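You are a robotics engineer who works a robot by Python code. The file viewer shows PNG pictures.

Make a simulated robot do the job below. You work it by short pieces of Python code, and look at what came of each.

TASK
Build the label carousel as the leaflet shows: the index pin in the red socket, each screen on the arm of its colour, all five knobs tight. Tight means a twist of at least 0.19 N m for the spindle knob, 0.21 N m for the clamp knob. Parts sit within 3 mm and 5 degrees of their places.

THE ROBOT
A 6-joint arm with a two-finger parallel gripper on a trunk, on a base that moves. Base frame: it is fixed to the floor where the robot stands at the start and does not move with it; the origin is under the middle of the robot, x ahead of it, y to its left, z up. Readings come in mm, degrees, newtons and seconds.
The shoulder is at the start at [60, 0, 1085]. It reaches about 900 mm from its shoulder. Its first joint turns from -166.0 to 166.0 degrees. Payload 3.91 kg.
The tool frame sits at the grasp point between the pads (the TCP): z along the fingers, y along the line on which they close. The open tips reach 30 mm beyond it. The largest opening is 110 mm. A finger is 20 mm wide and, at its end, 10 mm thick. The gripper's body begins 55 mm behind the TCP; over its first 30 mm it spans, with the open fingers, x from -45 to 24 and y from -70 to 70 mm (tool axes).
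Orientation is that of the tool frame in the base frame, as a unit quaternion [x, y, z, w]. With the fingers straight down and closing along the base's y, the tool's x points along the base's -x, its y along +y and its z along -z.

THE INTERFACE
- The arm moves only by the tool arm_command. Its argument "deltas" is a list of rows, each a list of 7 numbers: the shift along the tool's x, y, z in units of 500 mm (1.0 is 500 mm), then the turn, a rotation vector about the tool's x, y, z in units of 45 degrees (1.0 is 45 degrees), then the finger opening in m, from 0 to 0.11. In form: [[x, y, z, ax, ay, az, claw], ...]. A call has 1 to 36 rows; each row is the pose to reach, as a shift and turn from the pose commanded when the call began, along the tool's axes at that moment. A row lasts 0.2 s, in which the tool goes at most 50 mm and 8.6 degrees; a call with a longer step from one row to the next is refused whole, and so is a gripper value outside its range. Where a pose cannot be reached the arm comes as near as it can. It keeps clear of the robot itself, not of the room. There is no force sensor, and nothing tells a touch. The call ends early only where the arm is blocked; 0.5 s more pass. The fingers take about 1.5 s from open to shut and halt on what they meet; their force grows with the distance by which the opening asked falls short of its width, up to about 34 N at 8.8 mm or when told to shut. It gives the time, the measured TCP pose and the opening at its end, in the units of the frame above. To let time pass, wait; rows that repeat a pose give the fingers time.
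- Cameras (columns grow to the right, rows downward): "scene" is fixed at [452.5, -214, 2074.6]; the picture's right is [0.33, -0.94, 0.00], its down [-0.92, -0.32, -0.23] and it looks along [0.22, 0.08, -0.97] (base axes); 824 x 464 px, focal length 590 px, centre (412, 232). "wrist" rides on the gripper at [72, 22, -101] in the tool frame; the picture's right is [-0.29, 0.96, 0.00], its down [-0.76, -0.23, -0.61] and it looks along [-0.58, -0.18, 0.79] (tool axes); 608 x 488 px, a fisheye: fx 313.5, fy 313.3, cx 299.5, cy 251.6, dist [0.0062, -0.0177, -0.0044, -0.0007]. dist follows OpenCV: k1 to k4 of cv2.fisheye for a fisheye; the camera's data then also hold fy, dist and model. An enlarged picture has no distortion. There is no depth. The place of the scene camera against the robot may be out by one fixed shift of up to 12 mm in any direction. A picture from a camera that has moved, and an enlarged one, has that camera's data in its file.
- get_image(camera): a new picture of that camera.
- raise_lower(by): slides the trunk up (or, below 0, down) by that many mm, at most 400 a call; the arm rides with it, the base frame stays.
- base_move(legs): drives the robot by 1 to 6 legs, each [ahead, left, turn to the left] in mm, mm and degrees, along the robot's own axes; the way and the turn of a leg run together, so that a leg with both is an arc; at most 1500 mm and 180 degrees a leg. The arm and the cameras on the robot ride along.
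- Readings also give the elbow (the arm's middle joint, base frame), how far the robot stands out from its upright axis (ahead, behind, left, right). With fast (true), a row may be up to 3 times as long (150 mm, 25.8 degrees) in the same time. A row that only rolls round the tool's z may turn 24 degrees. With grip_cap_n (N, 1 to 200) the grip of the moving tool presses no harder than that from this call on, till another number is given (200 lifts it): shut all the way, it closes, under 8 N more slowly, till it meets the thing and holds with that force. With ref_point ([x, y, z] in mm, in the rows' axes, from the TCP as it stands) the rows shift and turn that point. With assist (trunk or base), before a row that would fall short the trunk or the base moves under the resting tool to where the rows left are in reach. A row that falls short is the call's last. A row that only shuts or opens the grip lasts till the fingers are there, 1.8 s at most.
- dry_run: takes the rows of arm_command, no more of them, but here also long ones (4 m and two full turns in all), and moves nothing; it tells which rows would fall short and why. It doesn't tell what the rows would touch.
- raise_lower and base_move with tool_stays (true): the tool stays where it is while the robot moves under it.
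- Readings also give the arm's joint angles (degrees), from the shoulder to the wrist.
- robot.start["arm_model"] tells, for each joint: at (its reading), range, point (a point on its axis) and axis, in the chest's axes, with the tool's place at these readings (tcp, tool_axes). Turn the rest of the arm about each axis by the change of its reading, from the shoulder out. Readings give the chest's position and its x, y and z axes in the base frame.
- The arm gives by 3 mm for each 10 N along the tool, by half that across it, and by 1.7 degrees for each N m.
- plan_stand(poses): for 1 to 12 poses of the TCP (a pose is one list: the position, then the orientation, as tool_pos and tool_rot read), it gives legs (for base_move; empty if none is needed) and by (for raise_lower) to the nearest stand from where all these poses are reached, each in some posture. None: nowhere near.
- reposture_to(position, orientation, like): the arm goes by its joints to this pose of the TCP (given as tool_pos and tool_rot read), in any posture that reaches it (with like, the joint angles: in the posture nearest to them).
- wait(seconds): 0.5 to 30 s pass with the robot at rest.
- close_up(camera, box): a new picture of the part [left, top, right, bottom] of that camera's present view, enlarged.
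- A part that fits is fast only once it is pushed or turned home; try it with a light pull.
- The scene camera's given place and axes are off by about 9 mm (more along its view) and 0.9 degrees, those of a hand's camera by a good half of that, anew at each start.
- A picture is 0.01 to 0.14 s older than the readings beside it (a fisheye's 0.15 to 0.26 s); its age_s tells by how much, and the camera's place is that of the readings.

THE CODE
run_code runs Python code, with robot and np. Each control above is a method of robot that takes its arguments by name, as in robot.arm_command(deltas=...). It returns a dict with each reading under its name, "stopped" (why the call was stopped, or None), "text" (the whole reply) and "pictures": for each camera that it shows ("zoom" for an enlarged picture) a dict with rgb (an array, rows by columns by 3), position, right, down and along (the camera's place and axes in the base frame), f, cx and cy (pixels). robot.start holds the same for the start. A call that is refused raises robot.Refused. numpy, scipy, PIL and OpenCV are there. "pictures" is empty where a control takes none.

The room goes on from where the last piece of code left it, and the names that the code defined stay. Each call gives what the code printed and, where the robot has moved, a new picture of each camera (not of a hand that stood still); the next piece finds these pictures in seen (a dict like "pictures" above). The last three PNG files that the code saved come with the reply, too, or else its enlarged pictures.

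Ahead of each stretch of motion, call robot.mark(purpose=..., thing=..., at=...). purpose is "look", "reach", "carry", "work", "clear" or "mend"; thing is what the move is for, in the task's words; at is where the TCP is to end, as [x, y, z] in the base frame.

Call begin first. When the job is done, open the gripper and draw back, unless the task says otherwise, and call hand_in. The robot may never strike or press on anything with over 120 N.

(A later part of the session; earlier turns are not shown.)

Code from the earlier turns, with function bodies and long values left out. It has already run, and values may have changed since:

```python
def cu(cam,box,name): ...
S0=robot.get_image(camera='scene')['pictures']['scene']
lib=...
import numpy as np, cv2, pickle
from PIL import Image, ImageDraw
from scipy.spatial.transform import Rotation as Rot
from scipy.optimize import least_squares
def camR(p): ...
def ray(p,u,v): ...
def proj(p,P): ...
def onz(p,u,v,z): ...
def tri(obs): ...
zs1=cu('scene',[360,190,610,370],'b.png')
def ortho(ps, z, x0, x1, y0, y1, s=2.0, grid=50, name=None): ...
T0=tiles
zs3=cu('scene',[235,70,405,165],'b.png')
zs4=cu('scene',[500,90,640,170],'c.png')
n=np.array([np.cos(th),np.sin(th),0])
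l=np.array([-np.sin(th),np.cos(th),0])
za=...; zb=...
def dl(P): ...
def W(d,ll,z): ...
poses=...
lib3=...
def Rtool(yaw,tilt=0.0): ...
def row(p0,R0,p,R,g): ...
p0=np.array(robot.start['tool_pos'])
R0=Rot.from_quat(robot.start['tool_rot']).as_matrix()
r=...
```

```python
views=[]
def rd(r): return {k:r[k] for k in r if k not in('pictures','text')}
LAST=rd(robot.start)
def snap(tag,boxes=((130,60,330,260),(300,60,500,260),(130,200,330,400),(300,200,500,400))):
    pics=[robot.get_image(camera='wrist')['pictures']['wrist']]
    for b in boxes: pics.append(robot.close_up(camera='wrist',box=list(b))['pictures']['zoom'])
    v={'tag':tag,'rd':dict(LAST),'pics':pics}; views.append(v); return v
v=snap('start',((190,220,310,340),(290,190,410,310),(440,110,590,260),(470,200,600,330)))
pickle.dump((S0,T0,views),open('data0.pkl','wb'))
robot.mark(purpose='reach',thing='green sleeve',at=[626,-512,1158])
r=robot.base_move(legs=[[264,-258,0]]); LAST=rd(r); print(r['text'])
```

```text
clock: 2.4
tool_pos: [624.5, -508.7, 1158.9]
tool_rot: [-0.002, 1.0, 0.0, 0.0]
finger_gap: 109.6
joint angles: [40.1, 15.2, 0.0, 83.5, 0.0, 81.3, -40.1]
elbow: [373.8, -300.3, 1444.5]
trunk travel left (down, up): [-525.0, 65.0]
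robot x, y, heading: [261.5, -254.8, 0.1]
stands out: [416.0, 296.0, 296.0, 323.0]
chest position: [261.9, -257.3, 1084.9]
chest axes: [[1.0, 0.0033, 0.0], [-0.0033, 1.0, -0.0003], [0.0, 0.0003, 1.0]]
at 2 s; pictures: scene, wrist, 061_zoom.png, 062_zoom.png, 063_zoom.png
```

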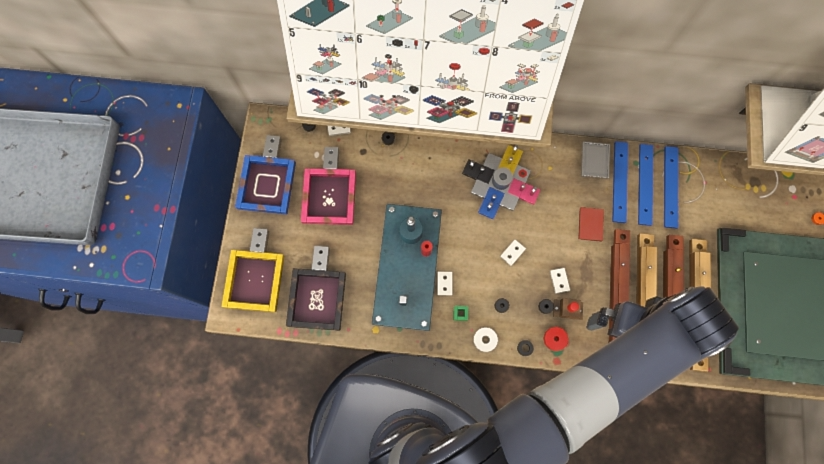

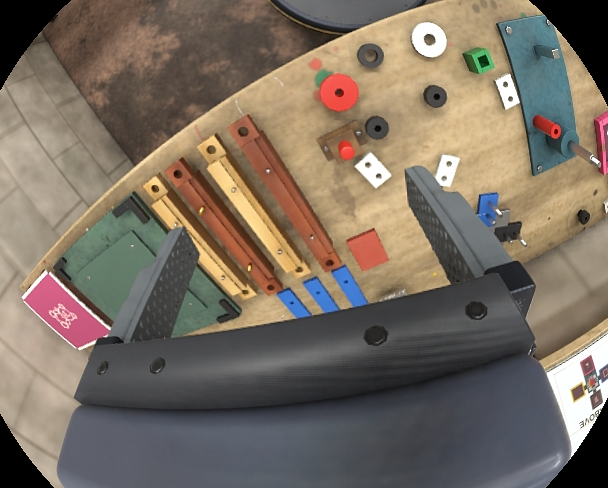

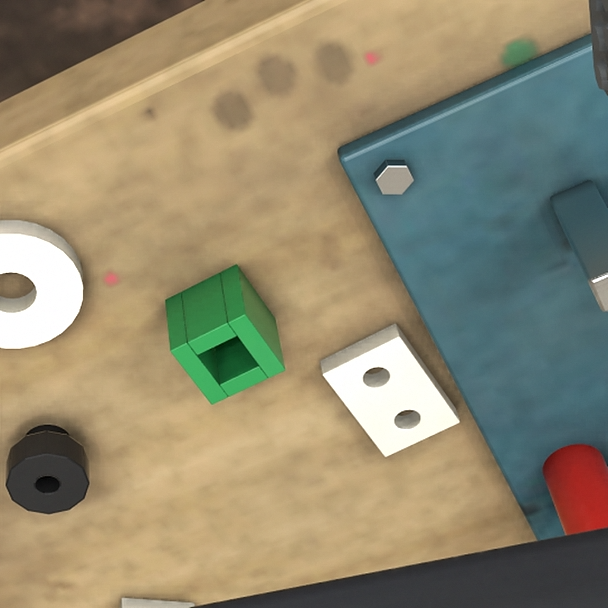

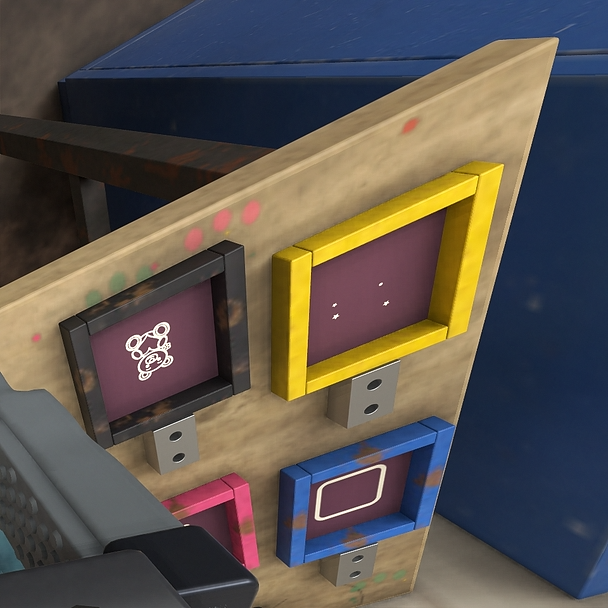

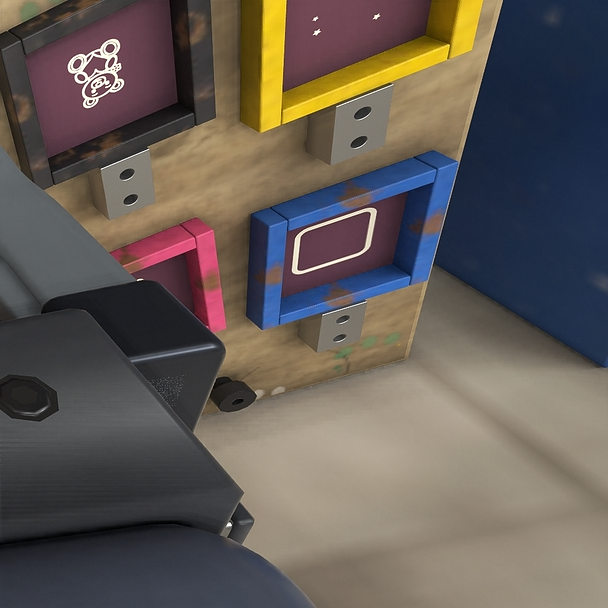

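```python
v=snap('stand',((300,20,450,170),(410,10,560,160),(300,130,450,280),(460,90,608,240),(180,80,330,230)))
for vv in views:
    p=vv['pics'][0]; Rt=Rot.from_quat(vv['rd']['tool_rot']).as_matrix()
    print(Rt.T@(p['position']-np.array(vv['rd']['tool_pos'])), (camR(p)@Rt).round(4).tolist())
Image.fromarray(v['pics'][1]['rgb']).save('a.png');Image.fromarray(v['pics'][2]['rgb']).save('b.png');Image.fromarray(v['pics'][4]['rgb']).save('c.png')
```

```text
[  73.5   21.2 -102.7] [[-0.2902, 0.957, -0.0002], [-0.7604, -0.2307, -0.6071], [-0.581, -0.176, 0.7946]]
[  72.41   21.69 -102.4 ] [[-0.2895, 0.9572, 0.0], [-0.7606, -0.2301, -0.6071], [-0.5811, -0.1758, 0.7946]]
at 2 s; pictures: a.png, b.png, c.png
```

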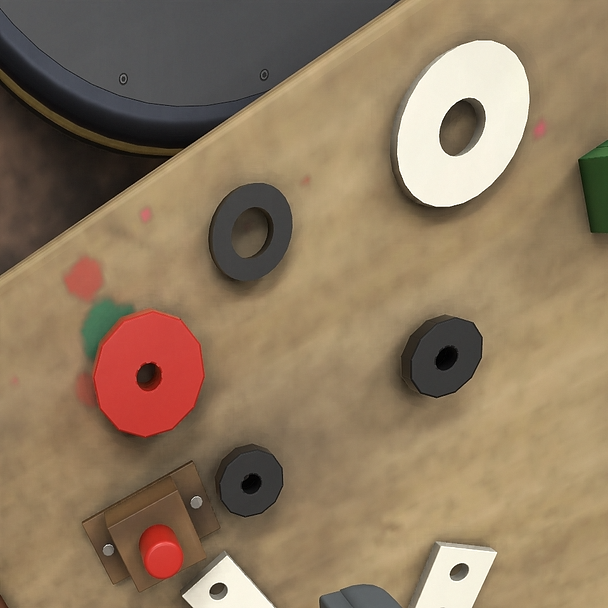

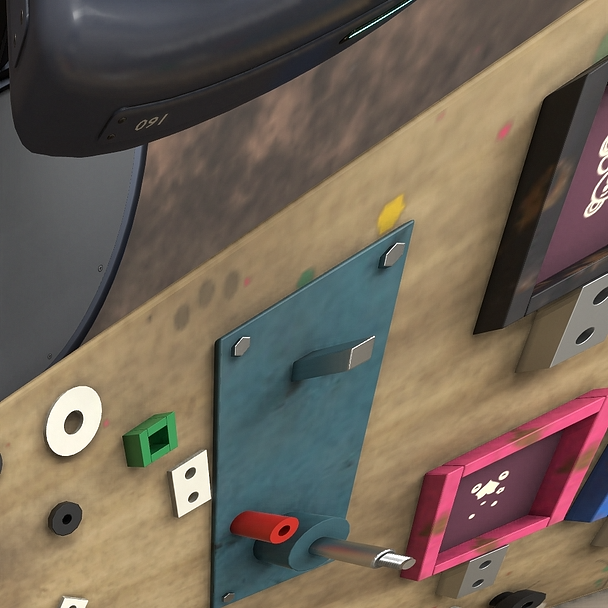

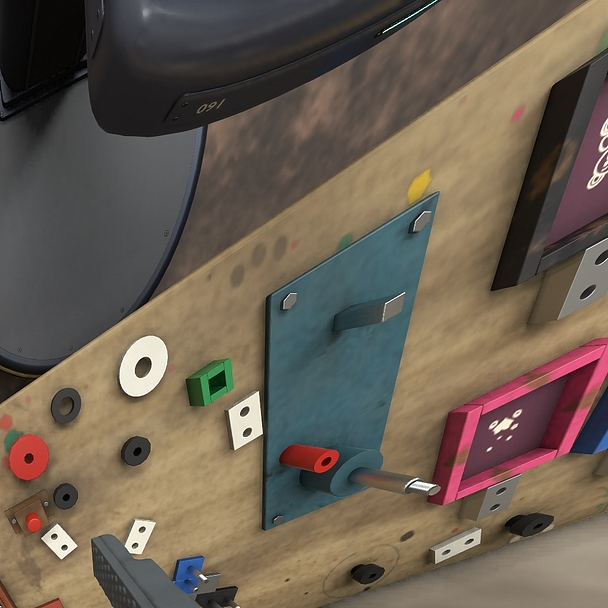

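```python
lib4=r'''
th=np.radians(12.8); n=np.array([np.cos(th),np.sin(th),0]); l=np.array([-np.sin(th),np.cos(th),0])
def W(d,ll,z): return d*n+ll*l+np.array([0,0,z])
def dl(P): P=np.asarray(P,float); return np.stack([P@n,P@l,P[...,2]],-1)
RM0=camR({'right':[-0.2902,0.957,-0.0002],'down':[-0.7604,-0.2307,-0.6071],'along':[-0.581,-0.176,0.7946]})  # tool->cam
TM0=np.array([72.4,21.8,-101.8])
CAL={'s':np.zeros(6),'h':np.zeros(6),'z':860.0}
def rv(x): return Rot.from_rotvec(np.asarray(x,float),degrees=True).as_matrix()
def setpose(p,pos,R):
    q=dict(p); q['position']=np.array(pos); q['right'],q['down'],q['along']=R; return q
def scn(p,cal=None):
    cal=cal or CAL
    return setpose(p,p['position']+cal['s'][:3],camR(p)@rv(cal['s'][3:]).T)
def tool_read(v):
    p=v['pics'][0]; R=camR(p).T@RM0
    t=0.5*(np.array(v['rd']['tool_pos'])+p['position']-R@TM0)
    return t,R
def tool(v,d=None):
    t,R=tool_read(v); d=v.get('d',np.zeros(6)) if d is None else d
    return t+d[:3],rv(d[3:])@R
def cam_in_tool(cal=None):
    cal=cal or CAL
    return TM0+cal['h'][:3],RM0@rv(cal['h'][3:]).T
def wr(v,i=0,cal=None,d=None):
    t,R=tool(v,d); tm,Rm=cam_in_tool(cal)
    return setpose(v['pics'][i],t+R@tm,Rm@R.T)
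def wt(v,i=0,cal=None):
    tm,Rm=cam_in_tool(cal); return setpose(v['pics'][i],tm,Rm)
GS=2.0; GD=np.arange(430,945,1/GS); GL=np.arange(-720,120,1/GS)
GP=GD[:,None,None]*n+GL[None,:,None]*l+np.array([0,0,860.])
def plane_pts(P0,cal=None):
    # nominal scene-plane points -> true table points
    cal=cal or CAL
    o=np.array([452.5,-214.,2074.6]); d=(P0-o)@rv(cal['s'][3:]).T; o2=o+cal['s'][:3]
    return o2+d*((cal['z']-o2[2])/d[...,2])[...,None]
def warp(p,P):
    uv=proj(p,P).astype(np.float32); h,w=p['rgb'].shape[:2]
    c=(P-p['position'])@camR(p)[2]; dist=np.linalg.norm(P-p['position'],axis=-1)
    m=(uv[...,0]>=2)&(uv[...,0]<w-3)&(uv[...,1]>=2)&(uv[...,1]<h-3)&(c>0.3*dist)
    return cv2.remap(p['rgb'],uv[...,0],uv[...,1],cv2.INTER_LINEAR),m
def tanmask(im,valid):
    f=cv2.GaussianBlur(im.astype(np.float32),(0,0),1.2)+1
    rg=f[...,0]/f[...,1]; bg=f[...,2]/f[...,1]
    m=(rg>1.07)&(rg<1.33)&(bg>0.55)&(bg<0.85)&(f[...,1]>55)&valid
    nn,lab,st,_=cv2.connectedComponentsWithStats((~m).astype(np.uint8),connectivity=4)
    small=np.where(st[:,4]<260*GS*GS)[0]
    m=(m|np.isin(lab,small))&valid
    return cv2.erode(m.astype(np.uint8),cv2.getStructuringElement(cv2.MORPH_ELLIPSE,(15,15)))>0
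def hp(im,m):
    g=np.log(im[...,1].astype(np.float32)+10); mf=m.astype(np.float32)
    B=lambda a,s: cv2.GaussianBlur(a,(0,0),s)
    h=(B(g*mf,1.3)/(B(mf,1.3)+1e-4)-B(g*mf,7)/(B(mf,7)+1e-4))*mf
    return np.tanh(h/0.05)
def match(v,srch=8,half=36,step=36,minc=0.6):
    P=plane_pts(GP); obs=[]
    for i in range(len(v['pics'])):
        p=wr(v,i); im,val=warp(p,P)
        if val.sum()<2000: continue
        m=tanmask(im,val)&REGION
        mm=m&REFM
        if mm.sum()<2000: continue
        a=hp(REF,REFM); b=hp(im,m); S=int(srch*GS)
        for y in range(half+S,len(GD)-half-S,step):
            for x in range(half+S,len(GL)-half-S,step):
                sl=(slice(y-half,y+half+1),slice(x-half,x+half+1))
                if mm[sl].mean()<0.6: continue
                t=b[sl]*mm[sl]
                big=a[y-half-S:y+half+S+1,x-half-S:x+half+S+1]
                num=cv2.matchTemplate(big,t,cv2.TM_CCORR); den=cv2.matchTemplate(big*big,mm[sl].astype(np.float32),cv2.TM_CCORR)
                c=num/np.sqrt(np.maximum(den,1e-6)*(t*t).sum()+1e-9)
                iy,ix=np.unravel_index(c.argmax(),c.shape)
                if c[iy,ix]<minc or min(iy,ix)<1 or max(iy,ix)>2*S-1: continue
                gx=(c[iy,ix+1]-c[iy,ix-1])/2; gy=(c[iy+1,ix]-c[iy-1,ix])/2
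                H=np.array([[c[iy+1,ix]-2*c[iy,ix]+c[iy-1,ix],(c[iy+1,ix+1]-c[iy+1,ix-1]-c[iy-1,ix+1]+c[iy-1,ix-1])/4],[0,c[iy,ix+1]-2*c[iy,ix]+c[iy,ix-1]]]); H[1,0]=H[0,1]
                if np.linalg.eigvalsh(H).max()>-1e-3: continue
                o=-np.linalg.solve(H,[gy,gx])
                if abs(o).max()>1.5: continue
                P0=W(GD[y]+(iy-S+o[0])/GS,GL[x]+(ix-S+o[1])/GS,860)
                dcam=camR(p)@(P[y,x]-p['position']); dcam/=np.linalg.norm(dcam)
                obs.append(np.r_[P0,dcam,c[iy,ix]])
    v['obs']=np.array(obs); return len(obs)
def res_view(v,cal,d):
    if len(v.get('obs',[]))==0: return np.zeros(0)
    p=wr(v,0,cal,d); o=v['obs']; D=o[:,3:6]@camR(p)
    X=p['position']+D*((cal['z']-p['position'][2])/D[:,2])[:,None]
    return (X-plane_pts(o[:,:3],cal))[:,:2].ravel()
SIG=np.array([.7,.7,.7,.05,.05,.05])
def rob(r,s=0.25): return np.sign(r)*np.sqrt(2*np.log1p(0.5*(r/s)**2))
def ba(vs,extra=None):
    x0=np.r_[CAL['s'],CAL['h'],CAL['z'],np.concatenate([v.get('d',np.zeros(6)) for v in vs])]
    def un(x): return {'s':x[:6],'h':x[6:12],'z':x[12]}
    def f(x,s):
        cal=un(x); r=[x[:6]/np.array([8,8,10,.7,.7,.7]),x[6:12]/np.array([4,4,4,.4,.4,.4])]
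        for k,v in enumerate(vs):
            d=x[13+6*k:19+6*k]; r+=[d/SIG,0.7*rob(res_view(v,cal,d),s)]
        if extra: r.append(extra(cal))
        return np.concatenate(r)
    for s in (2.0,0.25):
        o=least_squares(f,x0,args=(s,),x_scale='jac'); x0=o.x
    CAL.update(un(x0.copy()))
    for k,v in enumerate(vs): v['d']=x0[13+6*k:19+6*k].copy()
    sd=np.sqrt(np.diag(np.linalg.inv(o.jac.T@o.jac)))
    return sd[:13]
def loc(v,srch=6):
    v['d']=np.zeros(6)
    for s in (srch,2.5):
        N=match(v,s)
        if N<4: v['d']=np.zeros(6); return N,None
        x=v['d']
        for sc in (1.5,0.25):
            x=least_squares(lambda d:np.r_[d/SIG,0.7*rob(res_view(v,CAL,d),sc)],x).x
        v['d']=x
    return N,np.median(abs(res_view(v,CAL,v['d']))),v['d']
'''
open('lib4.py','w').write(lib4); exec(lib4)
REF=np.zeros(GP.shape[:2]+(3,),np.uint8); val=np.zeros(GP.shape[:2],bool)
for p in T0:
    im,m=warp(p,GP); REF[m]=im[m]; val|=m
DD,LL=np.meshgrid(GD,GL,indexing='ij')
REGION=(DD>442)&(DD<930)&(LL<108)&(LL>-680)
REFM=tanmask(REF,val)&REGION&~((DD>893)&(LL<25)&(LL>-565))&~((DD>525)&(DD<590)&(LL<-570)&(LL>-650))
Image.fromarray((REF*(0.4+0.6*REFM[...,None])).astype(np.uint8)[::-1,::-1]).resize((1260,772)).save('a.png')
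import time; t=time.time()
for s in (14,4,2.5):
    print([match(v,s) for v in views]); sd=ba(views); print(CAL,sd,[np.median(abs(res_view(v,CAL,v['d']))) for v in views],[v['d'] for v in views],time.time()-t)
```

```text
[344, 1001]
{'s': array([ -4.52,  -0.01, -11.53,   0.13,  -0.54,   0.25]), 'h': array([-1.2 ,  0.2 , -1.88,  0.15, -0.22, -0.64]), 'z': np.float64(861.7718362388163)} [3.71 3.7  4.2  0.05 0.06 0.14 3.59 3.59 3.72 0.04 0.04 0.15 3.98] [np.float64(0.3072748627271551), np.float64(0.2646501431080708)] [array([ 1.43, -0.44,  0.11, -0.06, -0.04,  0.01]), array([-1.39,  0.44, -0.05,  0.06,  0.03,  0.  ])] 7.845854043960571
[386, 1079]
{'s': array([ -5.44,  -0.52, -12.09,   0.15,  -0.6 ,   0.26]), 'h': array([-1.42,  0.34, -1.97,  0.16, -0.24, -0.64]), 'z': np.float64(862.0093081415024)} [3.7  3.68 4.19 0.05 0.05 0.14 3.59 3.59 3.72 0.04 0.04 0.15 3.98] [np.float64(0.29033159542524345), np.float64(0.22738817048069393)] [array([ 1.45, -0.47, -0.01, -0.06, -0.04,  0.01]), array([-1.41,  0.47,  0.07,  0.05,  0.04,  0.  ])] 14.279945373535156
[380, 1086]
{'s': array([ -5.91,  -0.67, -12.26,   0.16,  -0.63,   0.26]), 'h': array([-1.54,  0.38, -1.99,  0.16, -0.24, -0.64]), 'z': np.float64(862.0859817573642)} [3.7  3.68 4.19 0.05 0.05 0.14 3.59 3.59 3.72 0.04 0.04 0.15 3.98] [np.float64(0.29247597186545704), np.float64(0.21532694729033608)] [array([ 1.44, -0.46, -0.02, -0.06, -0.04,  0.01]), array([-1.39,  0.46,  0.08,  0.05,  0.04,  0.  ])] 20.461564540863037
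at 2 s; pictures: a.png
```

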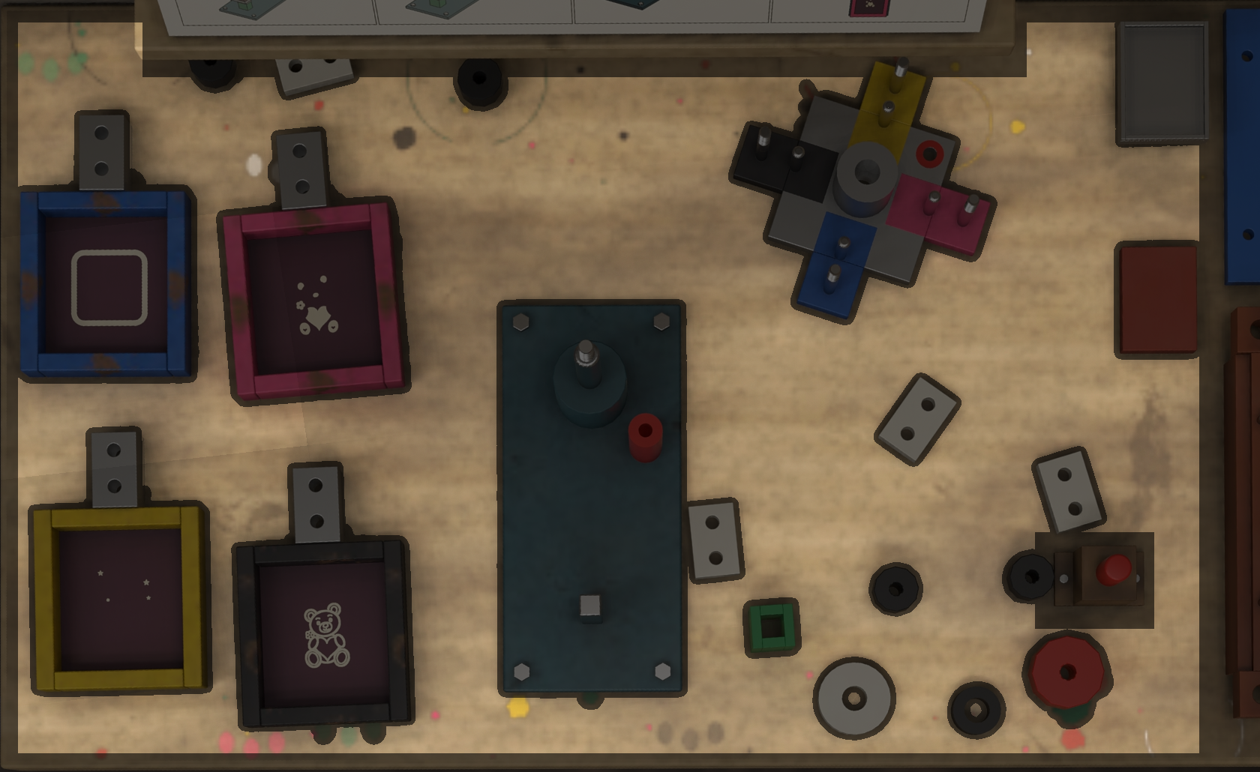

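```python
v=views[-1]
zfL=cu('wrist',[100,215,240,355],'a.png'); zfR=cu('wrist',[390,150,530,290],'b.png')
def draw(p,items,name,sc=1):
    I=Image.fromarray(p['rgb']).resize((p['rgb'].shape[1]*sc,p['rgb'].shape[0]*sc),Image.BICUBIC); d=ImageDraw.Draw(I)
    for it in items:
        uv=(proj(p,np.asarray(it,float))+0.5)*sc
        if uv.ndim==1: d.ellipse([uv[0]-2,uv[1]-2,uv[0]+2,uv[1]+2],outline=(0,255,0))
        else: d.line([tuple(q) for q in uv],fill=(0,255,0))
    I.save(name)
tm,Rm=cam_in_tool()
for z,s,nm in ((zfL,-1,'a.png'),(zfR,1,'b.png')):
    y=s*54.8
    draw(setpose(z,tm,Rm),[[[-10,y,-30],[-10,y,30],[10,y,30],[10,y,-30]],[[10,y,30],[10,y+s*10,30],[10,y+s*10,0]]],nm,2)
# pixel convention: compare zoom with raw
raw=v['pics'][0]
for z in v['pics'][1:]:
    uu,vv_=np.meshgrid(np.arange(608.),np.arange(608.))
    D=np.stack([(uu-z['cx'])/z['f'],(vv_-z['cy'])/z['f'],np.ones_like(uu)],-1)@camR(z)
    uv=proj(raw,raw['position']+D).astype(np.float32)
    w=cv2.remap(raw['rgb'],uv[...,0],uv[...,1],cv2.INTER_CUBIC)
    a=cv2.GaussianBlur(z['rgb'][...,1].astype(np.float32),(0,0),2)[200:400,200:400]; b=w[...,1].astype(np.float32)[200:400,200:400]
    M=np.eye(2,3,dtype=np.float32); cc,M=cv2.findTransformECC(a,b,M,cv2.MOTION_TRANSLATION)
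    print(M[:,2],cc,'zoom factor',np.linalg.norm(uv[300,301]-uv[300,300])**-1)
raw=S0
for z in T0[9:12]:
    uu,vv_=np.meshgrid(np.arange(824.),np.arange(464.))
    D=np.stack([(uu-z['cx'])/z['f'],(vv_-z['cy'])/z['f'],np.ones_like(uu)],-1)@camR(z)
    uv=proj(raw,raw['position']+D).astype(np.float32)
    w=cv2.remap(raw['rgb'],uv[...,0],uv[...,1],cv2.INTER_CUBIC)
    a=cv2.GaussianBlur(z['rgb'][...,1].astype(np.float32),(0,0),3); b=w[...,1].astype(np.float32)
    M=np.eye(2,3,dtype=np.float32); cc,M=cv2.findTransformECC(a,b,M,cv2.MOTION_TRANSLATION)
    print(M[:,2],cc,z['f']/raw['f'])
```

```text
[-1.1  -1.87] 0.98513073746191 zoom factor 3.075046
[-6.69 33.72] 0.5894777738260548 zoom factor 2.371927
[-2.27 -1.77] 0.9531411976196903 zoom factor 3.8155236
[0.43 5.55] 0.5384286896429261 zoom factor 1.8838369
[-2.4  -1.23] 0.9620075644719414 zoom factor 3.58476
[-2.32 -2.78] 0.9804949042724231 5.948331356937151
[-2.24 -2.66] 0.9835682375979293 5.948331356937151
[-2.28 -2.46] 0.990975038948612 5.948331356937151
at 2 s; pictures: a.png, b.png
```

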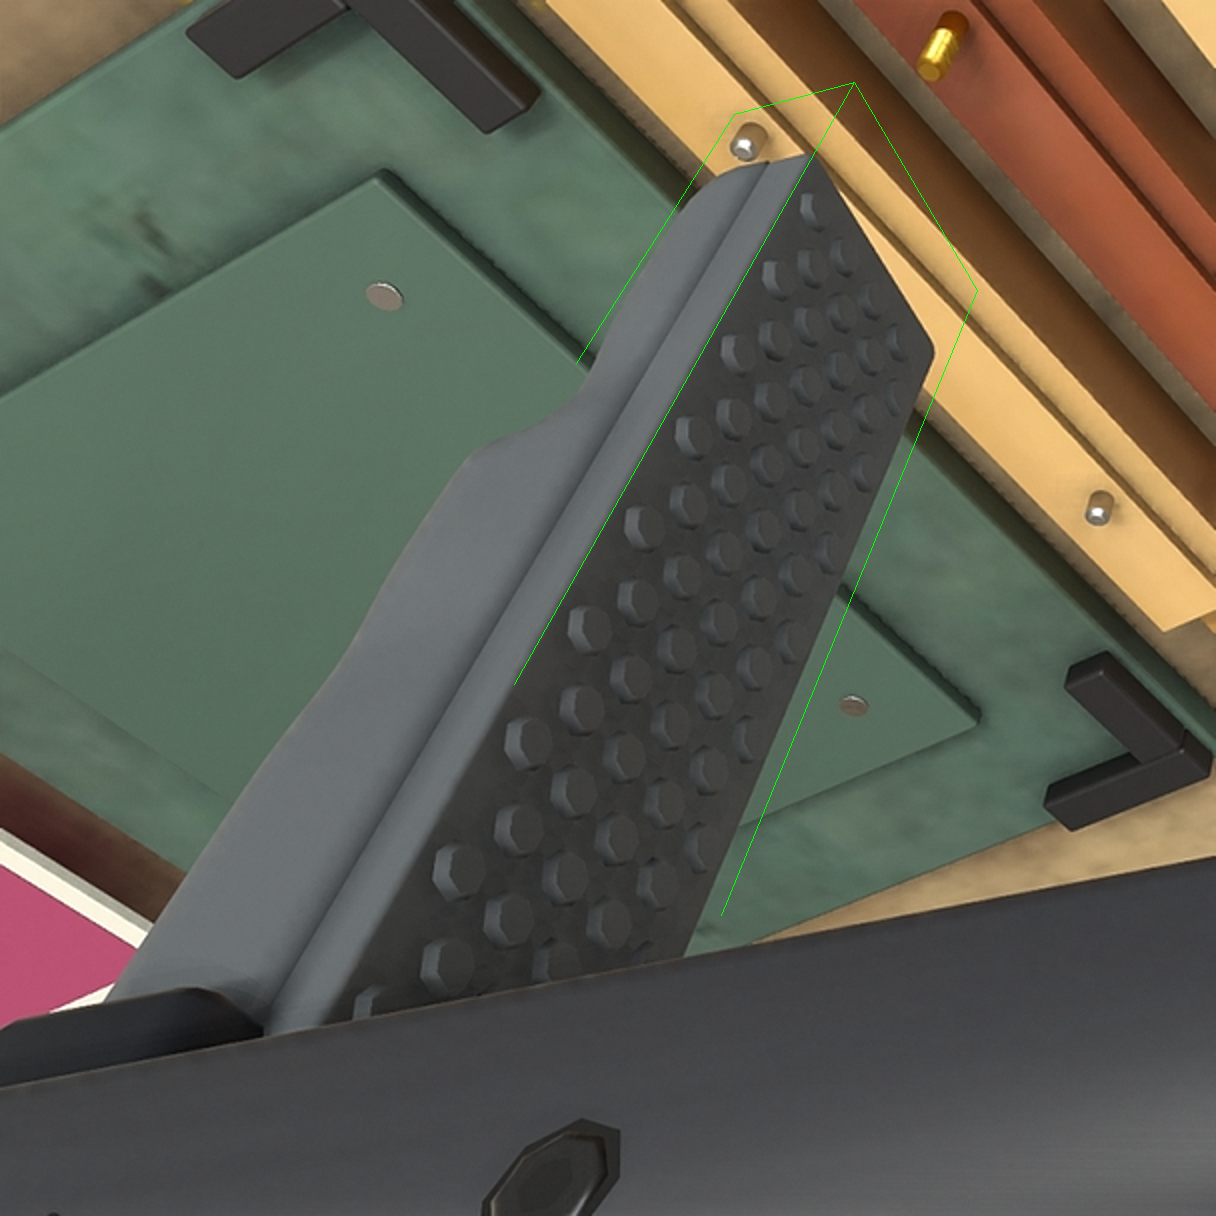

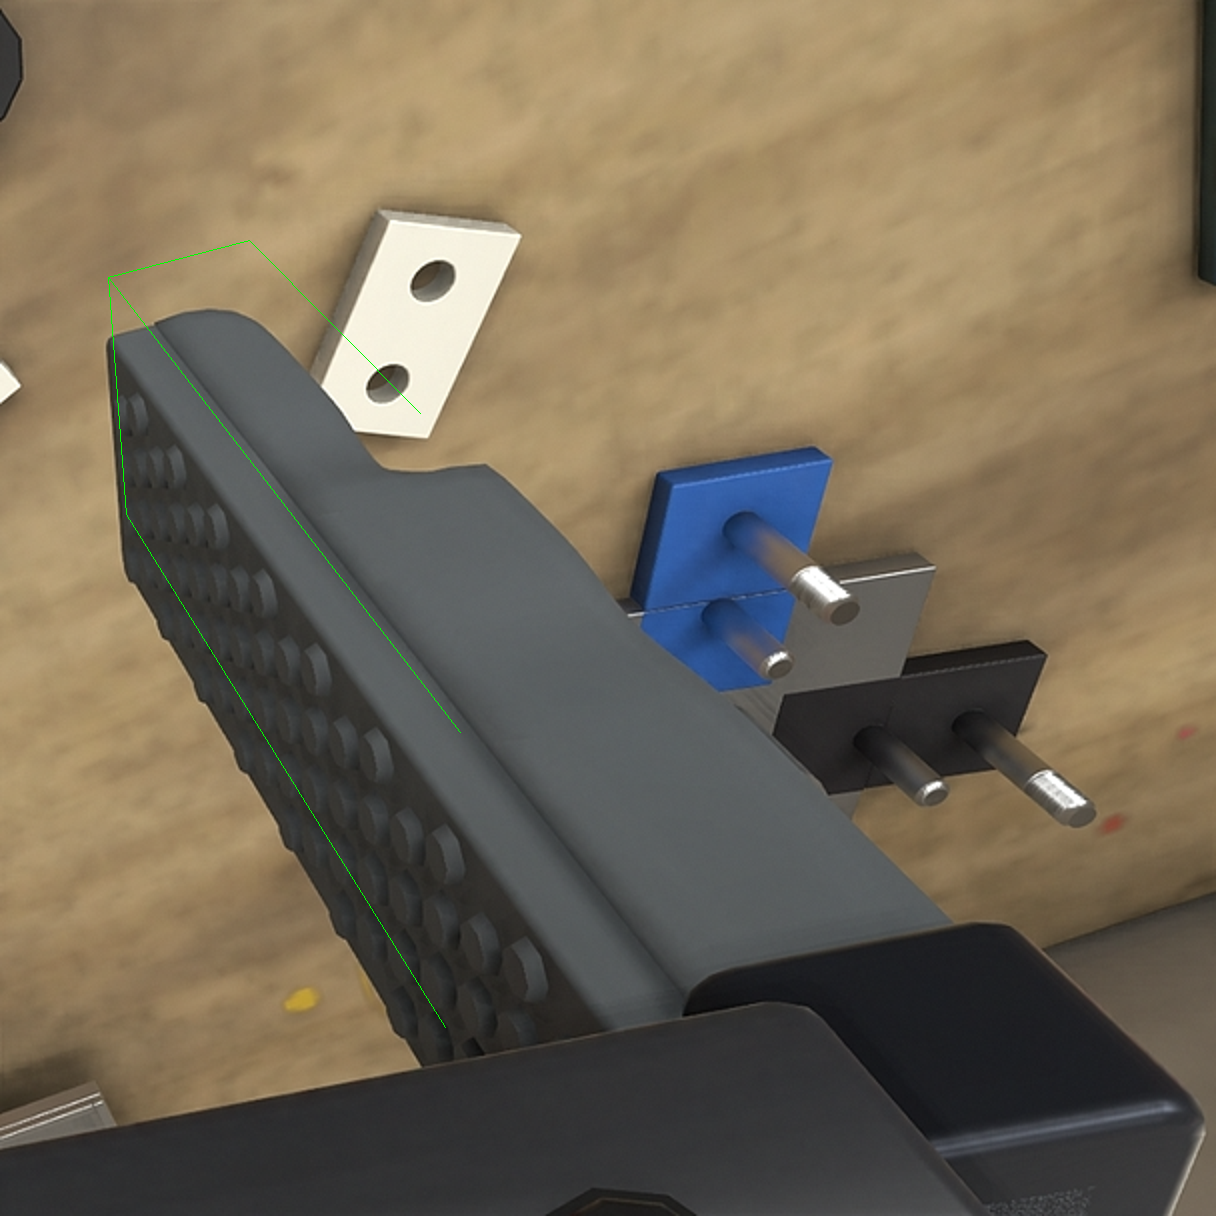

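```python
lib=lib.replace("x=(u-p['cx'])/p['f']; y=(v-p['cy'])","x=(u+0.5-p['cx'])/p['f']; y=(v+0.5-p['cy'])").replace("x*p['f']+p['cx'],y*p.get('fy',p['f'])+p['cy']]","x*p['f']+p['cx']-0.5,y*p.get('fy',p['f'])+p['cy']-0.5]")
open('lib.py','w').write(lib); exec(lib)
REF=np.zeros(GP.shape[:2]+(3,),np.uint8); val=np.zeros(GP.shape[:2],bool)
for p in T0:
    im,m=warp(p,GP); REF[m]=im[m]; val|=m
REFM=tanmask(REF,val)&REGION&~((DD>893)&(LL<25)&(LL>-565))&~((DD>525)&(DD<590)&(LL<-570)&(LL>-650))
for s in (3,2.5):
    print([match(v,s) for v in views]); sd=ba(views); print(CAL,sd,[np.median(abs(res_view(v,CAL,v['d']))) for v in views],[v['d'] for v in views])
FO=[(zfL,806/2-.5,153/2-.5,[10,-54.8,30]),(zfL,935/2-.5,354/2-.5,[-10,-54.8,30]),(zfR,107/2-.5,341/2-.5,[10,54.8,30]),(zfR,125/2-.5,577/2-.5,[-10,54.8,30])]
tm,Rm=cam_in_tool()
def f(x): return np.concatenate([proj(setpose(z,x[:3],Rm),np.array(P)*[x[3]/10,1,1])-[u,v_] for z,u,v_,P in FO])
o=least_squares(f,np.r_[tm,10]); print(o.x,o.fun)
```

```text
[388, 1086]
{'s': array([-4.04,  0.16, -9.76,  0.16, -0.5 ,  0.31]), 'h': array([-1.08,  0.05, -1.59,  0.14, -0.15, -0.72]), 'z': np.float64(860.8425546146632)} [3.67 3.67 4.2  0.04 0.04 0.14 3.58 3.58 3.72 0.04 0.04 0.15 3.97] [np.float64(0.17701158068223322), np.float64(0.1500750438813725)] [array([ 0.93, -0.27,  0.41, -0.08, -0.08,  0.02]), array([-0.9 ,  0.27, -0.36,  0.08,  0.08, -0.01])]
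[385, 1085]
{'s': array([-4.29,  0.36, -9.76,  0.15, -0.52,  0.31]), 'h': array([-1.13,  0.01, -1.59,  0.15, -0.15, -0.72]), 'z': np.float64(860.7906297259999)} [3.67 3.67 4.2  0.04 0.04 0.14 3.58 3.58 3.72 0.04 0.04 0.15 3.97] [np.float64(0.1653466302230413), np.float64(0.1425555464531385)] [array([ 0.92, -0.25,  0.34, -0.08, -0.08,  0.02]), array([-0.88,  0.24, -0.29,  0.08,  0.08, -0.01])]
[ 71.83  24.19 -96.88   9.79] [ 0.67  0.32 -0.13  2.06 -0.2  -0.63 -0.38 -1.72]
at 2 s; pictures: none, as the robot has not moved
```

```python
def extra(cal):
    tm,Rm=cam_in_tool(cal)
    return np.concatenate([proj(setpose(z,tm,Rm),np.array(P)*[0.98,1,1])-[u,v_] for z,u,v_,P in FO])/2.5
sd=ba(views,extra); print(CAL,sd,[v['d'] for v in views])
def ctr(p,P,w):
    uv=proj(p,P); return [uv[0]-w,uv[1]-w,uv[0]+w,uv[1]+w]
def wzoom(v,P,w=40,tool_frame=False):
    p=wt(v,0) if tool_frame else wr(v,0)
    b=ctr(p,P,w); b=[int(round(x)) for x in b]
    b=[max(b[0],0),max(b[1],0),min(b[2],608),min(b[3],488)]
    v['pics'].append(robot.close_up(camera='wrist',box=b)['pictures']['zoom']); return len(v['pics'])-1
def szoom(P):
    uv=proj(scn(S0),P); u,v_=int(round(uv[0])),int(round(uv[1]))
    return robot.close_up(camera='scene',box=[u-69,v_-39,u+69,v_+39])['pictures']['zoom']
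def crop(p,P,hw,sc,items=(),col=(0,255,0)):
    uv=proj(p,P); x0=int(round(uv[0]-hw)); y0=int(round(uv[1]-hw))
    I=Image.fromarray(p['rgb']).crop((x0,y0,x0+2*hw,y0+2*hw)).resize((int(2*hw*sc),int(2*hw*sc)),Image.BICUBIC); d=ImageDraw.Draw(I)
    for it in items:
        q=(proj(p,np.asarray(it,float))-[x0,y0]+0.5)*sc
        if q.ndim==1: d.ellipse([q[0]-1.5,q[1]-1.5,q[0]+1.5,q[1]+1.5],outline=col)
        else: d.line([tuple(a) for a in q],fill=col)
    return I,(x0,y0,sc)
def sheet(ims,name,cols=None):
    ims=[i[0] if isinstance(i,tuple) else i for i in ims]; cols=cols or len(ims)
    w=max(i.width for i in ims);h=max(i.height for i in ims); rows=-(-len(ims)//cols)
    S=Image.new('RGB',(w*cols,h*rows))
    for k,i in enumerate(ims): S.paste(i,((k%cols)*w,(k//cols)*h))
    S.save(name)
def ptrue(P): # nominal-map point (z given) -> calibrated
    return plane_pts(np.array([P[0],P[1],860.]))+[0,0,P[2]-860]
G0=ptrue([598,-266,880]); PO0=ptrue([582,-150,905]); SP0=ptrue([728,-115,930])
v=views[-1]
iG=wzoom(v,G0,30); iP=wzoom(v,PO0,30); iS=wzoom(v,SP0,45)
sG=szoom(G0); sP=szoom(SP0)
sheet([crop(wr(v,iG),G0,150,2),crop(wr(v,iP),PO0,150,2),crop(scn(sG),G0,75,4),crop(scn(sG),PO0,75,4)],'a.png',2)
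sheet([crop(wr(v,iS),SP0,300,1.3),crop(scn(sP),SP0,130,3)],'b.png')
```

```text
{'s': array([ -5.04,   2.69, -15.95,   0.15,  -0.52,   0.37]), 'h': array([-0.5 ,  2.31,  4.82,  0.15, -0.15, -0.78]), 'z': np.float64(854.2866677818134)} [1.1  1.06 2.25 0.04 0.04 0.12 0.3  0.28 0.45 0.04 0.04 0.12 1.27] [array([ 0.74, -0.35,  0.37, -0.08, -0.08,  0.01]), array([-0.7 ,  0.33, -0.28,  0.08,  0.08, -0.01])]
at 2 s; pictures: a.png, b.png
```

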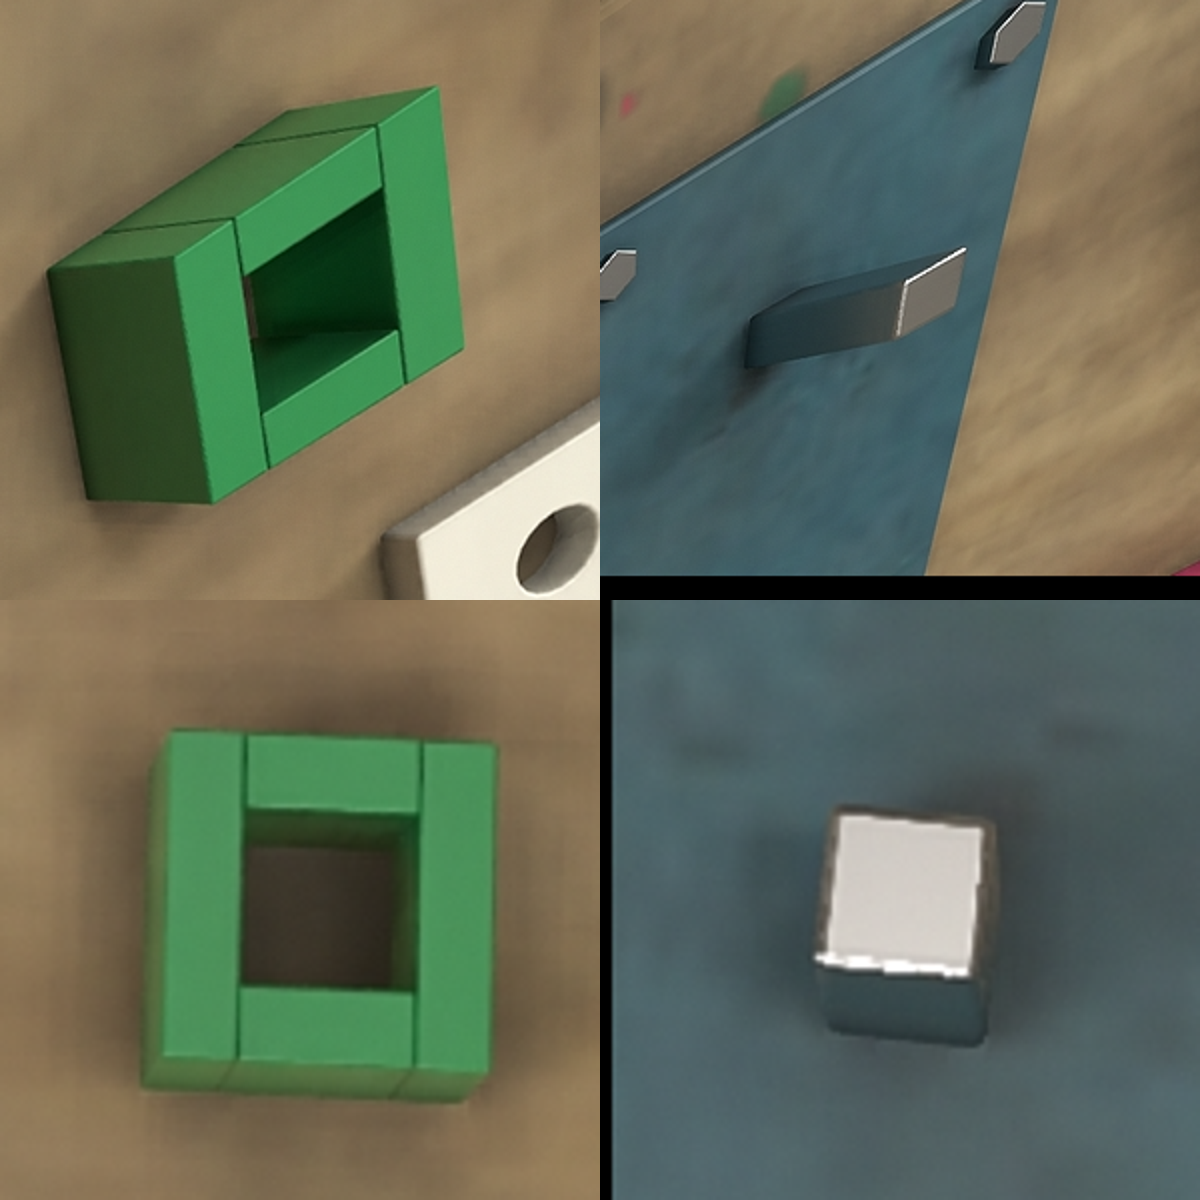

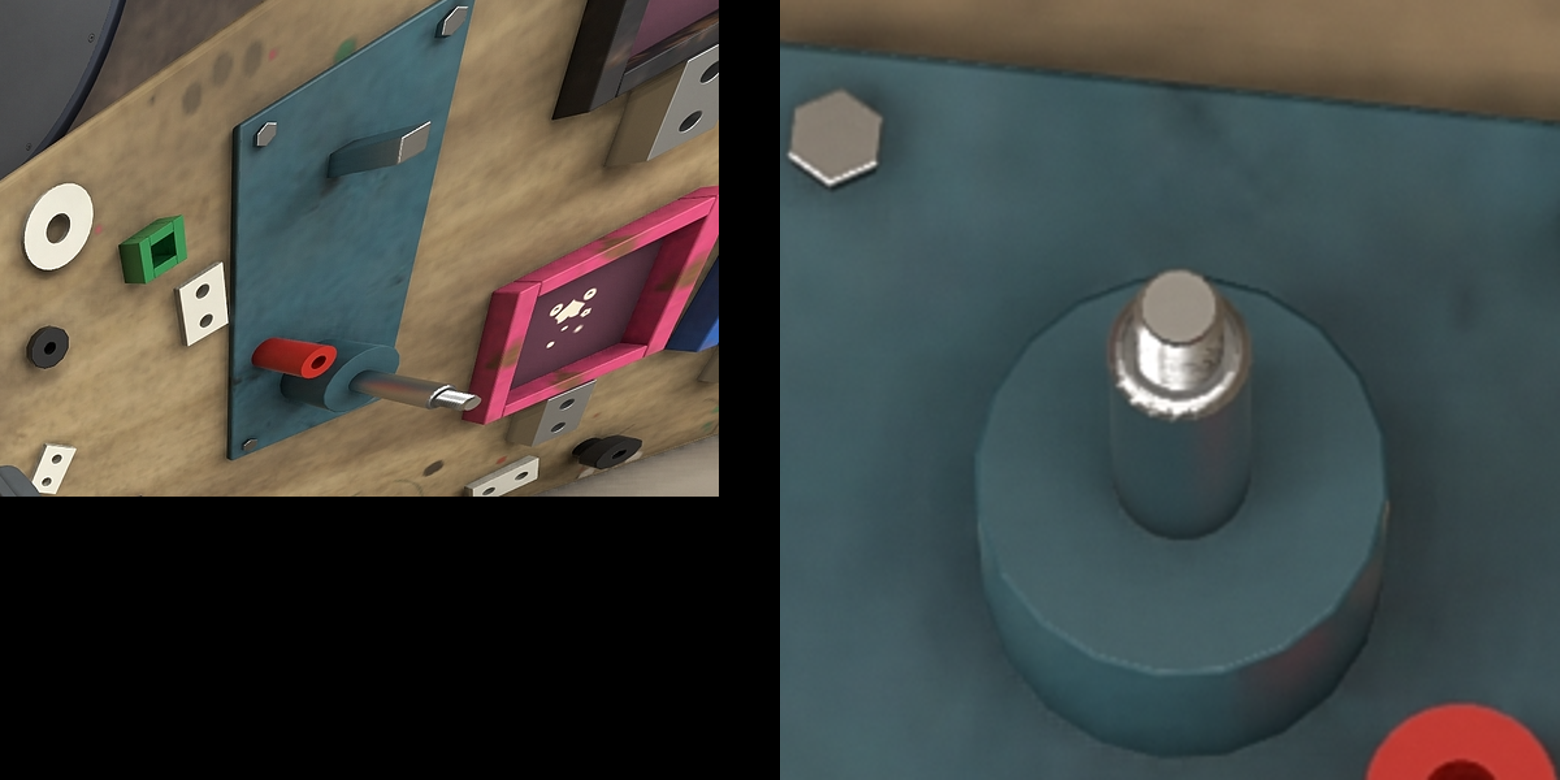

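```python
lib5=r'''
from scipy.ndimage import map_coordinates
def Rz(a): return Rot.from_euler('z',a,degrees=True).as_matrix()
def circ(c,r,a0=0,a1=360,N=48,R=None):
    a=np.radians(np.linspace(a0,a1,N)); P=np.stack([r*np.cos(a),r*np.sin(a),0*a],-1)
    if R is not None: P=P@R.T
    return P+np.asarray(c,float)
def seg(a,b,N=12,m=0.08):
    t=np.linspace(m,1-m,N)[:,None]; return np.asarray(a,float)*(1-t)+np.asarray(b,float)*t
def rect(c,yaw,a,b,N=12,sides=(0,1,2,3),R=None):
    R=Rz(yaw) if R is None else R; C=[np.asarray(c,float)+R@np.array([sx*a,sy*b,0]) for sx,sy in((1,-1),(1,1),(-1,1),(-1,-1))]
    return [seg(C[i],C[(i+1)%4],N) for i in sides]   # 0:+x side,1:+y,2:-x,3:-y
def silh(p,c,r,z0,z1,N=12):
    d=np.asarray(c,float)[:2]-p['position'][:2]; D=np.linalg.norm(d); d/=D; q=np.array([-d[1],d[0]]); s=r/D; out=[]
    for sg in(1,-1):
        xy=np.asarray(c)[:2]+r*(sg*np.sqrt(1-s*s)*q-s*d); out.append(seg([*xy,z0],[*xy,z1],N))
    return out
def _edges(p,curves,w,sm=0.8,ming=3.0):
    im=cv2.GaussianBlur(np.sqrt(p['rgb'].astype(np.float32))*16,(0,0),sm); H,Wd=im.shape[:2]
    Q=[];Nn=[];G=[]
    for c in curves:
        uv=proj(p,c); t=np.gradient(uv,axis=0); t/=np.linalg.norm(t,axis=1,keepdims=True)+1e-9; nr=np.stack([-t[:,1],t[:,0]],-1)
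        s=np.arange(-w-1,w+1.01,0.25); prof=0
        for o in(-1.5,0,1.5):
            X=uv[:,None]+nr[:,None]*s[None,:,None]+t[:,None]*o
            prof=prof+np.stack([map_coordinates(im[...,k],[X[...,1],X[...,0]],order=1,mode='nearest') for k in range(3)],-1)/3
        g=np.linalg.norm(prof[:,4:]-prof[:,:-4],axis=-1); ss=s[2:-2]
        gw=g*np.exp(-0.25*(ss/w)**2); k=gw.argmax(1); k=np.clip(k,1,len(ss)-2); ii=np.arange(len(k))
        g0=g[ii,k]; top=np.maximum(g-0.7*g0[:,None],0)*(abs(ss[None]-ss[k][:,None])<=1.5)
        off=(top*ss).sum(1)/(top.sum(1)+1e-9)
        ok=(g0>ming)&(abs(off)<w)&(uv[:,0]>w+2)&(uv[:,0]<Wd-w-3)&(uv[:,1]>w+2)&(uv[:,1]<H-w-3)
        Q.append(uv+nr*off[:,None]);Nn.append(nr);G.append(ok*np.minimum(1,g0/(4*ming)))
    return np.concatenate(Q),np.concatenate(Nn),np.concatenate(G)
def fit(model,x0,pics,free=None,ws=(2.0,1.0,0.6,0.5),prior=None,verbose=True,ming=3.0):
    # model(x,p,k)->curves ; ws search widths in mm
    x=np.array(x0,float); free=list(range(len(x))) if free is None else list(free)
    for w in ws:
        E=[]
        for k,p in enumerate(pics):
            cs=model(x,p,k); c0=np.concatenate(cs).mean(0); dv=c0-p['position']
            ppm=p['f']/max(dv@camR(p)[2],1)
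            E.append(_edges(p,cs,max(w*ppm,2.0),ming=ming)+(ppm,))
        def f(y):
            xx=x.copy(); xx[free]=y; r=[]
            for k,(p,(Q,Nn,G,ppm)) in enumerate(zip(pics,E)):
                r.append(G*((proj(p,np.concatenate(model(xx,p,k)))-Q)*Nn).sum(1)/ppm)
            if prior is not None: r.append(prior(xx))
            return np.concatenate(r)
        o=least_squares(f,x[free],loss='cauchy',f_scale=max(0.1,w/4)); x[free]=o.x
    if verbose:
        r=o.fun[o.fun!=0]; sd=np.sqrt(np.diag(np.linalg.pinv(o.jac.T@o.jac)))*0.2
        print('fit',x.round(2),'med',np.median(abs(r)).round(3),'n',len(r),'sd',sd.round(2))
    return x
def show(model,x,pics,name,size=500,cols=None,pad=1.25):
    ims=[]
    for k,p in enumerate(pics):
        cs=model(x,p,k); A=np.concatenate(cs); uv=proj(p,A); c=(uv.min(0)+uv.max(0))/2; hw=int((uv.max(0)-uv.min(0)).max()/2*pad)+4
        P=p['position']+ray(p,*c)*100
        ims.append(crop(p,P,hw,size/2/hw,cs,(255,0,255)))
    sheet(ims,name,cols)
def ctr(p,P,w):
    uv=proj(p,P); return [uv[0]-w,uv[1]-w,uv[0]+w,uv[1]+w]
def wzoom(v,P,w=40,tool_frame=False):
    p=wt(v,0) if tool_frame else wr(v,0)
    b=ctr(p,P,w); b=[int(round(x)) for x in b]
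    b=[max(b[0],0),max(b[1],0),min(b[2],608),min(b[3],488)]
    v['pics'].append(robot.close_up(camera='wrist',box=b)['pictures']['zoom']); return len(v['pics'])-1
def szoom(P):
    uv=proj(scn(S0),P); u,v_=int(round(uv[0])),int(round(uv[1]))
    return robot.close_up(camera='scene',box=[u-69,v_-39,u+69,v_+39])['pictures']['zoom']
def crop(p,P,hw,sc,items=(),col=(0,255,0)):
    uv=proj(p,P); x0=int(round(uv[0]-hw)); y0=int(round(uv[1]-hw))
    I=Image.fromarray(p['rgb']).crop((x0,y0,x0+2*hw,y0+2*hw)).resize((int(2*hw*sc),int(2*hw*sc)),Image.BICUBIC); d=ImageDraw.Draw(I)
    for it in items:
        q=(proj(p,np.asarray(it,float))-[x0,y0]+0.5)*sc
        if q.ndim==1: d.ellipse([q[0]-1.5,q[1]-1.5,q[0]+1.5,q[1]+1.5],outline=col)
        else:
            for a in q: d.ellipse([a[0]-1,a[1]-1,a[0]+1,a[1]+1],fill=col)
    return I,(x0,y0,sc)
def sheet(ims,name,cols=None):
    ims=[i[0] if isinstance(i,tuple) else i for i in ims]; cols=cols or len(ims)
    w=max(i.width for i in ims);h=max(i.height for i in ims); rows=-(-len(ims)//cols)
    S=Image.new('RGB',(w*cols,h*rows))
    for k,i in enumerate(ims): S.paste(i,((k%cols)*w,(k//cols)*h))
    S.save(name)
'''
open('lib5.py','w').write(lib5); exec(lib5)
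def unc(p,P,hw,sc,u,v_):
    uv=proj(p,P); x0=int(round(uv[0]-hw)); y0=int(round(uv[1]-hw)); return (p,u/sc+x0-0.5,v_/sc+y0-0.5)
v=views[1]; v0=views[0]
a=wr(v,iG); b=scn(sG)
cs=[tri([unc(a,G0,150,2,*q1),unc(b,G0,75,4,*q2)]) for q1,q2 in (((175,257),(492,472)),((439,87),(163,456)),((464,349),(172,130)),((212,503),(497,145)))]
print(cs)
Gc=np.mean([c[0] for c in cs],0)
msl=lambda x,p,k: rect(x[:3],x[3],x[4],x[4])+rect(x[:3],x[3],x[5],x[5])
P3=[a,b,wr(v0,2)]
xG=fit(msl,[*Gc,17,13.5,7.5],P3); show(msl,xG,P3,'a.png',400)
a=wr(v,iP)
cs=[tri([unc(a,PO0,150,2,*q1),unc(b,PO0,75,4,*q2)]) for q1,q2 in (((302,282),(385,378)),((366,247),(214,364)),((296,338),(397,218)))]
print(cs)
a=wr(v,iS); b=scn(sP)
print('spindle top',tri([unc(a,SP0,300,1.3,472,402),unc(b,SP0,130,3,1178-780,307)]))
print('ped top',tri([unc(a,SP0,300,1.3,361,381),unc(b,SP0,130,3,1181-780,475)]))
print('bolt',tri([unc(a,SP0,300,1.3,251,444),(scn(zs1),284,61)]),tri([unc(a,SP0,300,1.3,267,133),(scn(zs1),255,344)]),tri([unc(a,SP0,300,1.3,454,20),(scn(zs1),137,331)]))
print('socket',tri([unc(a,SP0,300,1.3,319,361),(scn(zs1),262,146)]))
print('plate corners',tri([unc(a,SP0,300,1.3,239,126),(scn(zs1),269,361)]),tri([unc(a,SP0,300,1.3,232,459),(scn(zs1),300,50)]))
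```

```text
[(array([ 593.86, -277.85,  881.59]), array([0.06, 0.06])), (array([ 586.04, -251.62,  881.35]), array([0.02, 0.02])), (array([ 612.07, -243.68,  881.18]), array([0.02, 0.02])), (array([ 619.9 , -269.74,  881.17]), array([0.07, 0.07]))]
fit [ 602.99 -260.68  881.29   17.11   13.66    7.46] med 0.054 n 288 sd [0.03 0.02 0.05 0.17 0.02 0.02]
[(array([ 581.67, -152.6 ,  906.61]), array([0.24, 0.24])), (array([ 578.44, -138.93,  905.98]), array([0.07, 0.07])), (array([ 594.13, -149.12,  907.24]), array([0.45, 0.45]))]
spindle top (array([ 727.81, -109.88,  973.1 ]), array([0.44, 0.44]))
ped top (array([ 728.03, -110.48,  903.4 ]), array([0.22, 0.22]))
bolt (array([ 783.06, -144.77,  865.62]), array([0.61, 0.61])) (array([ 559.32, -198.3 ,  866.14]), array([0.38, 0.38])) (array([ 538.07, -108.28,  865.36]), array([0.37, 0.37]))
socket (array([ 700.81, -153.61,  909.58]), array([0.13, 0.13]))
plate corners (array([ 551.  , -212.88,  860.71]), array([0.47, 0.47])) (array([ 797.58, -153.72,  860.63]), array([0.76, 0.76]))
at 2 s; pictures: a.png
```

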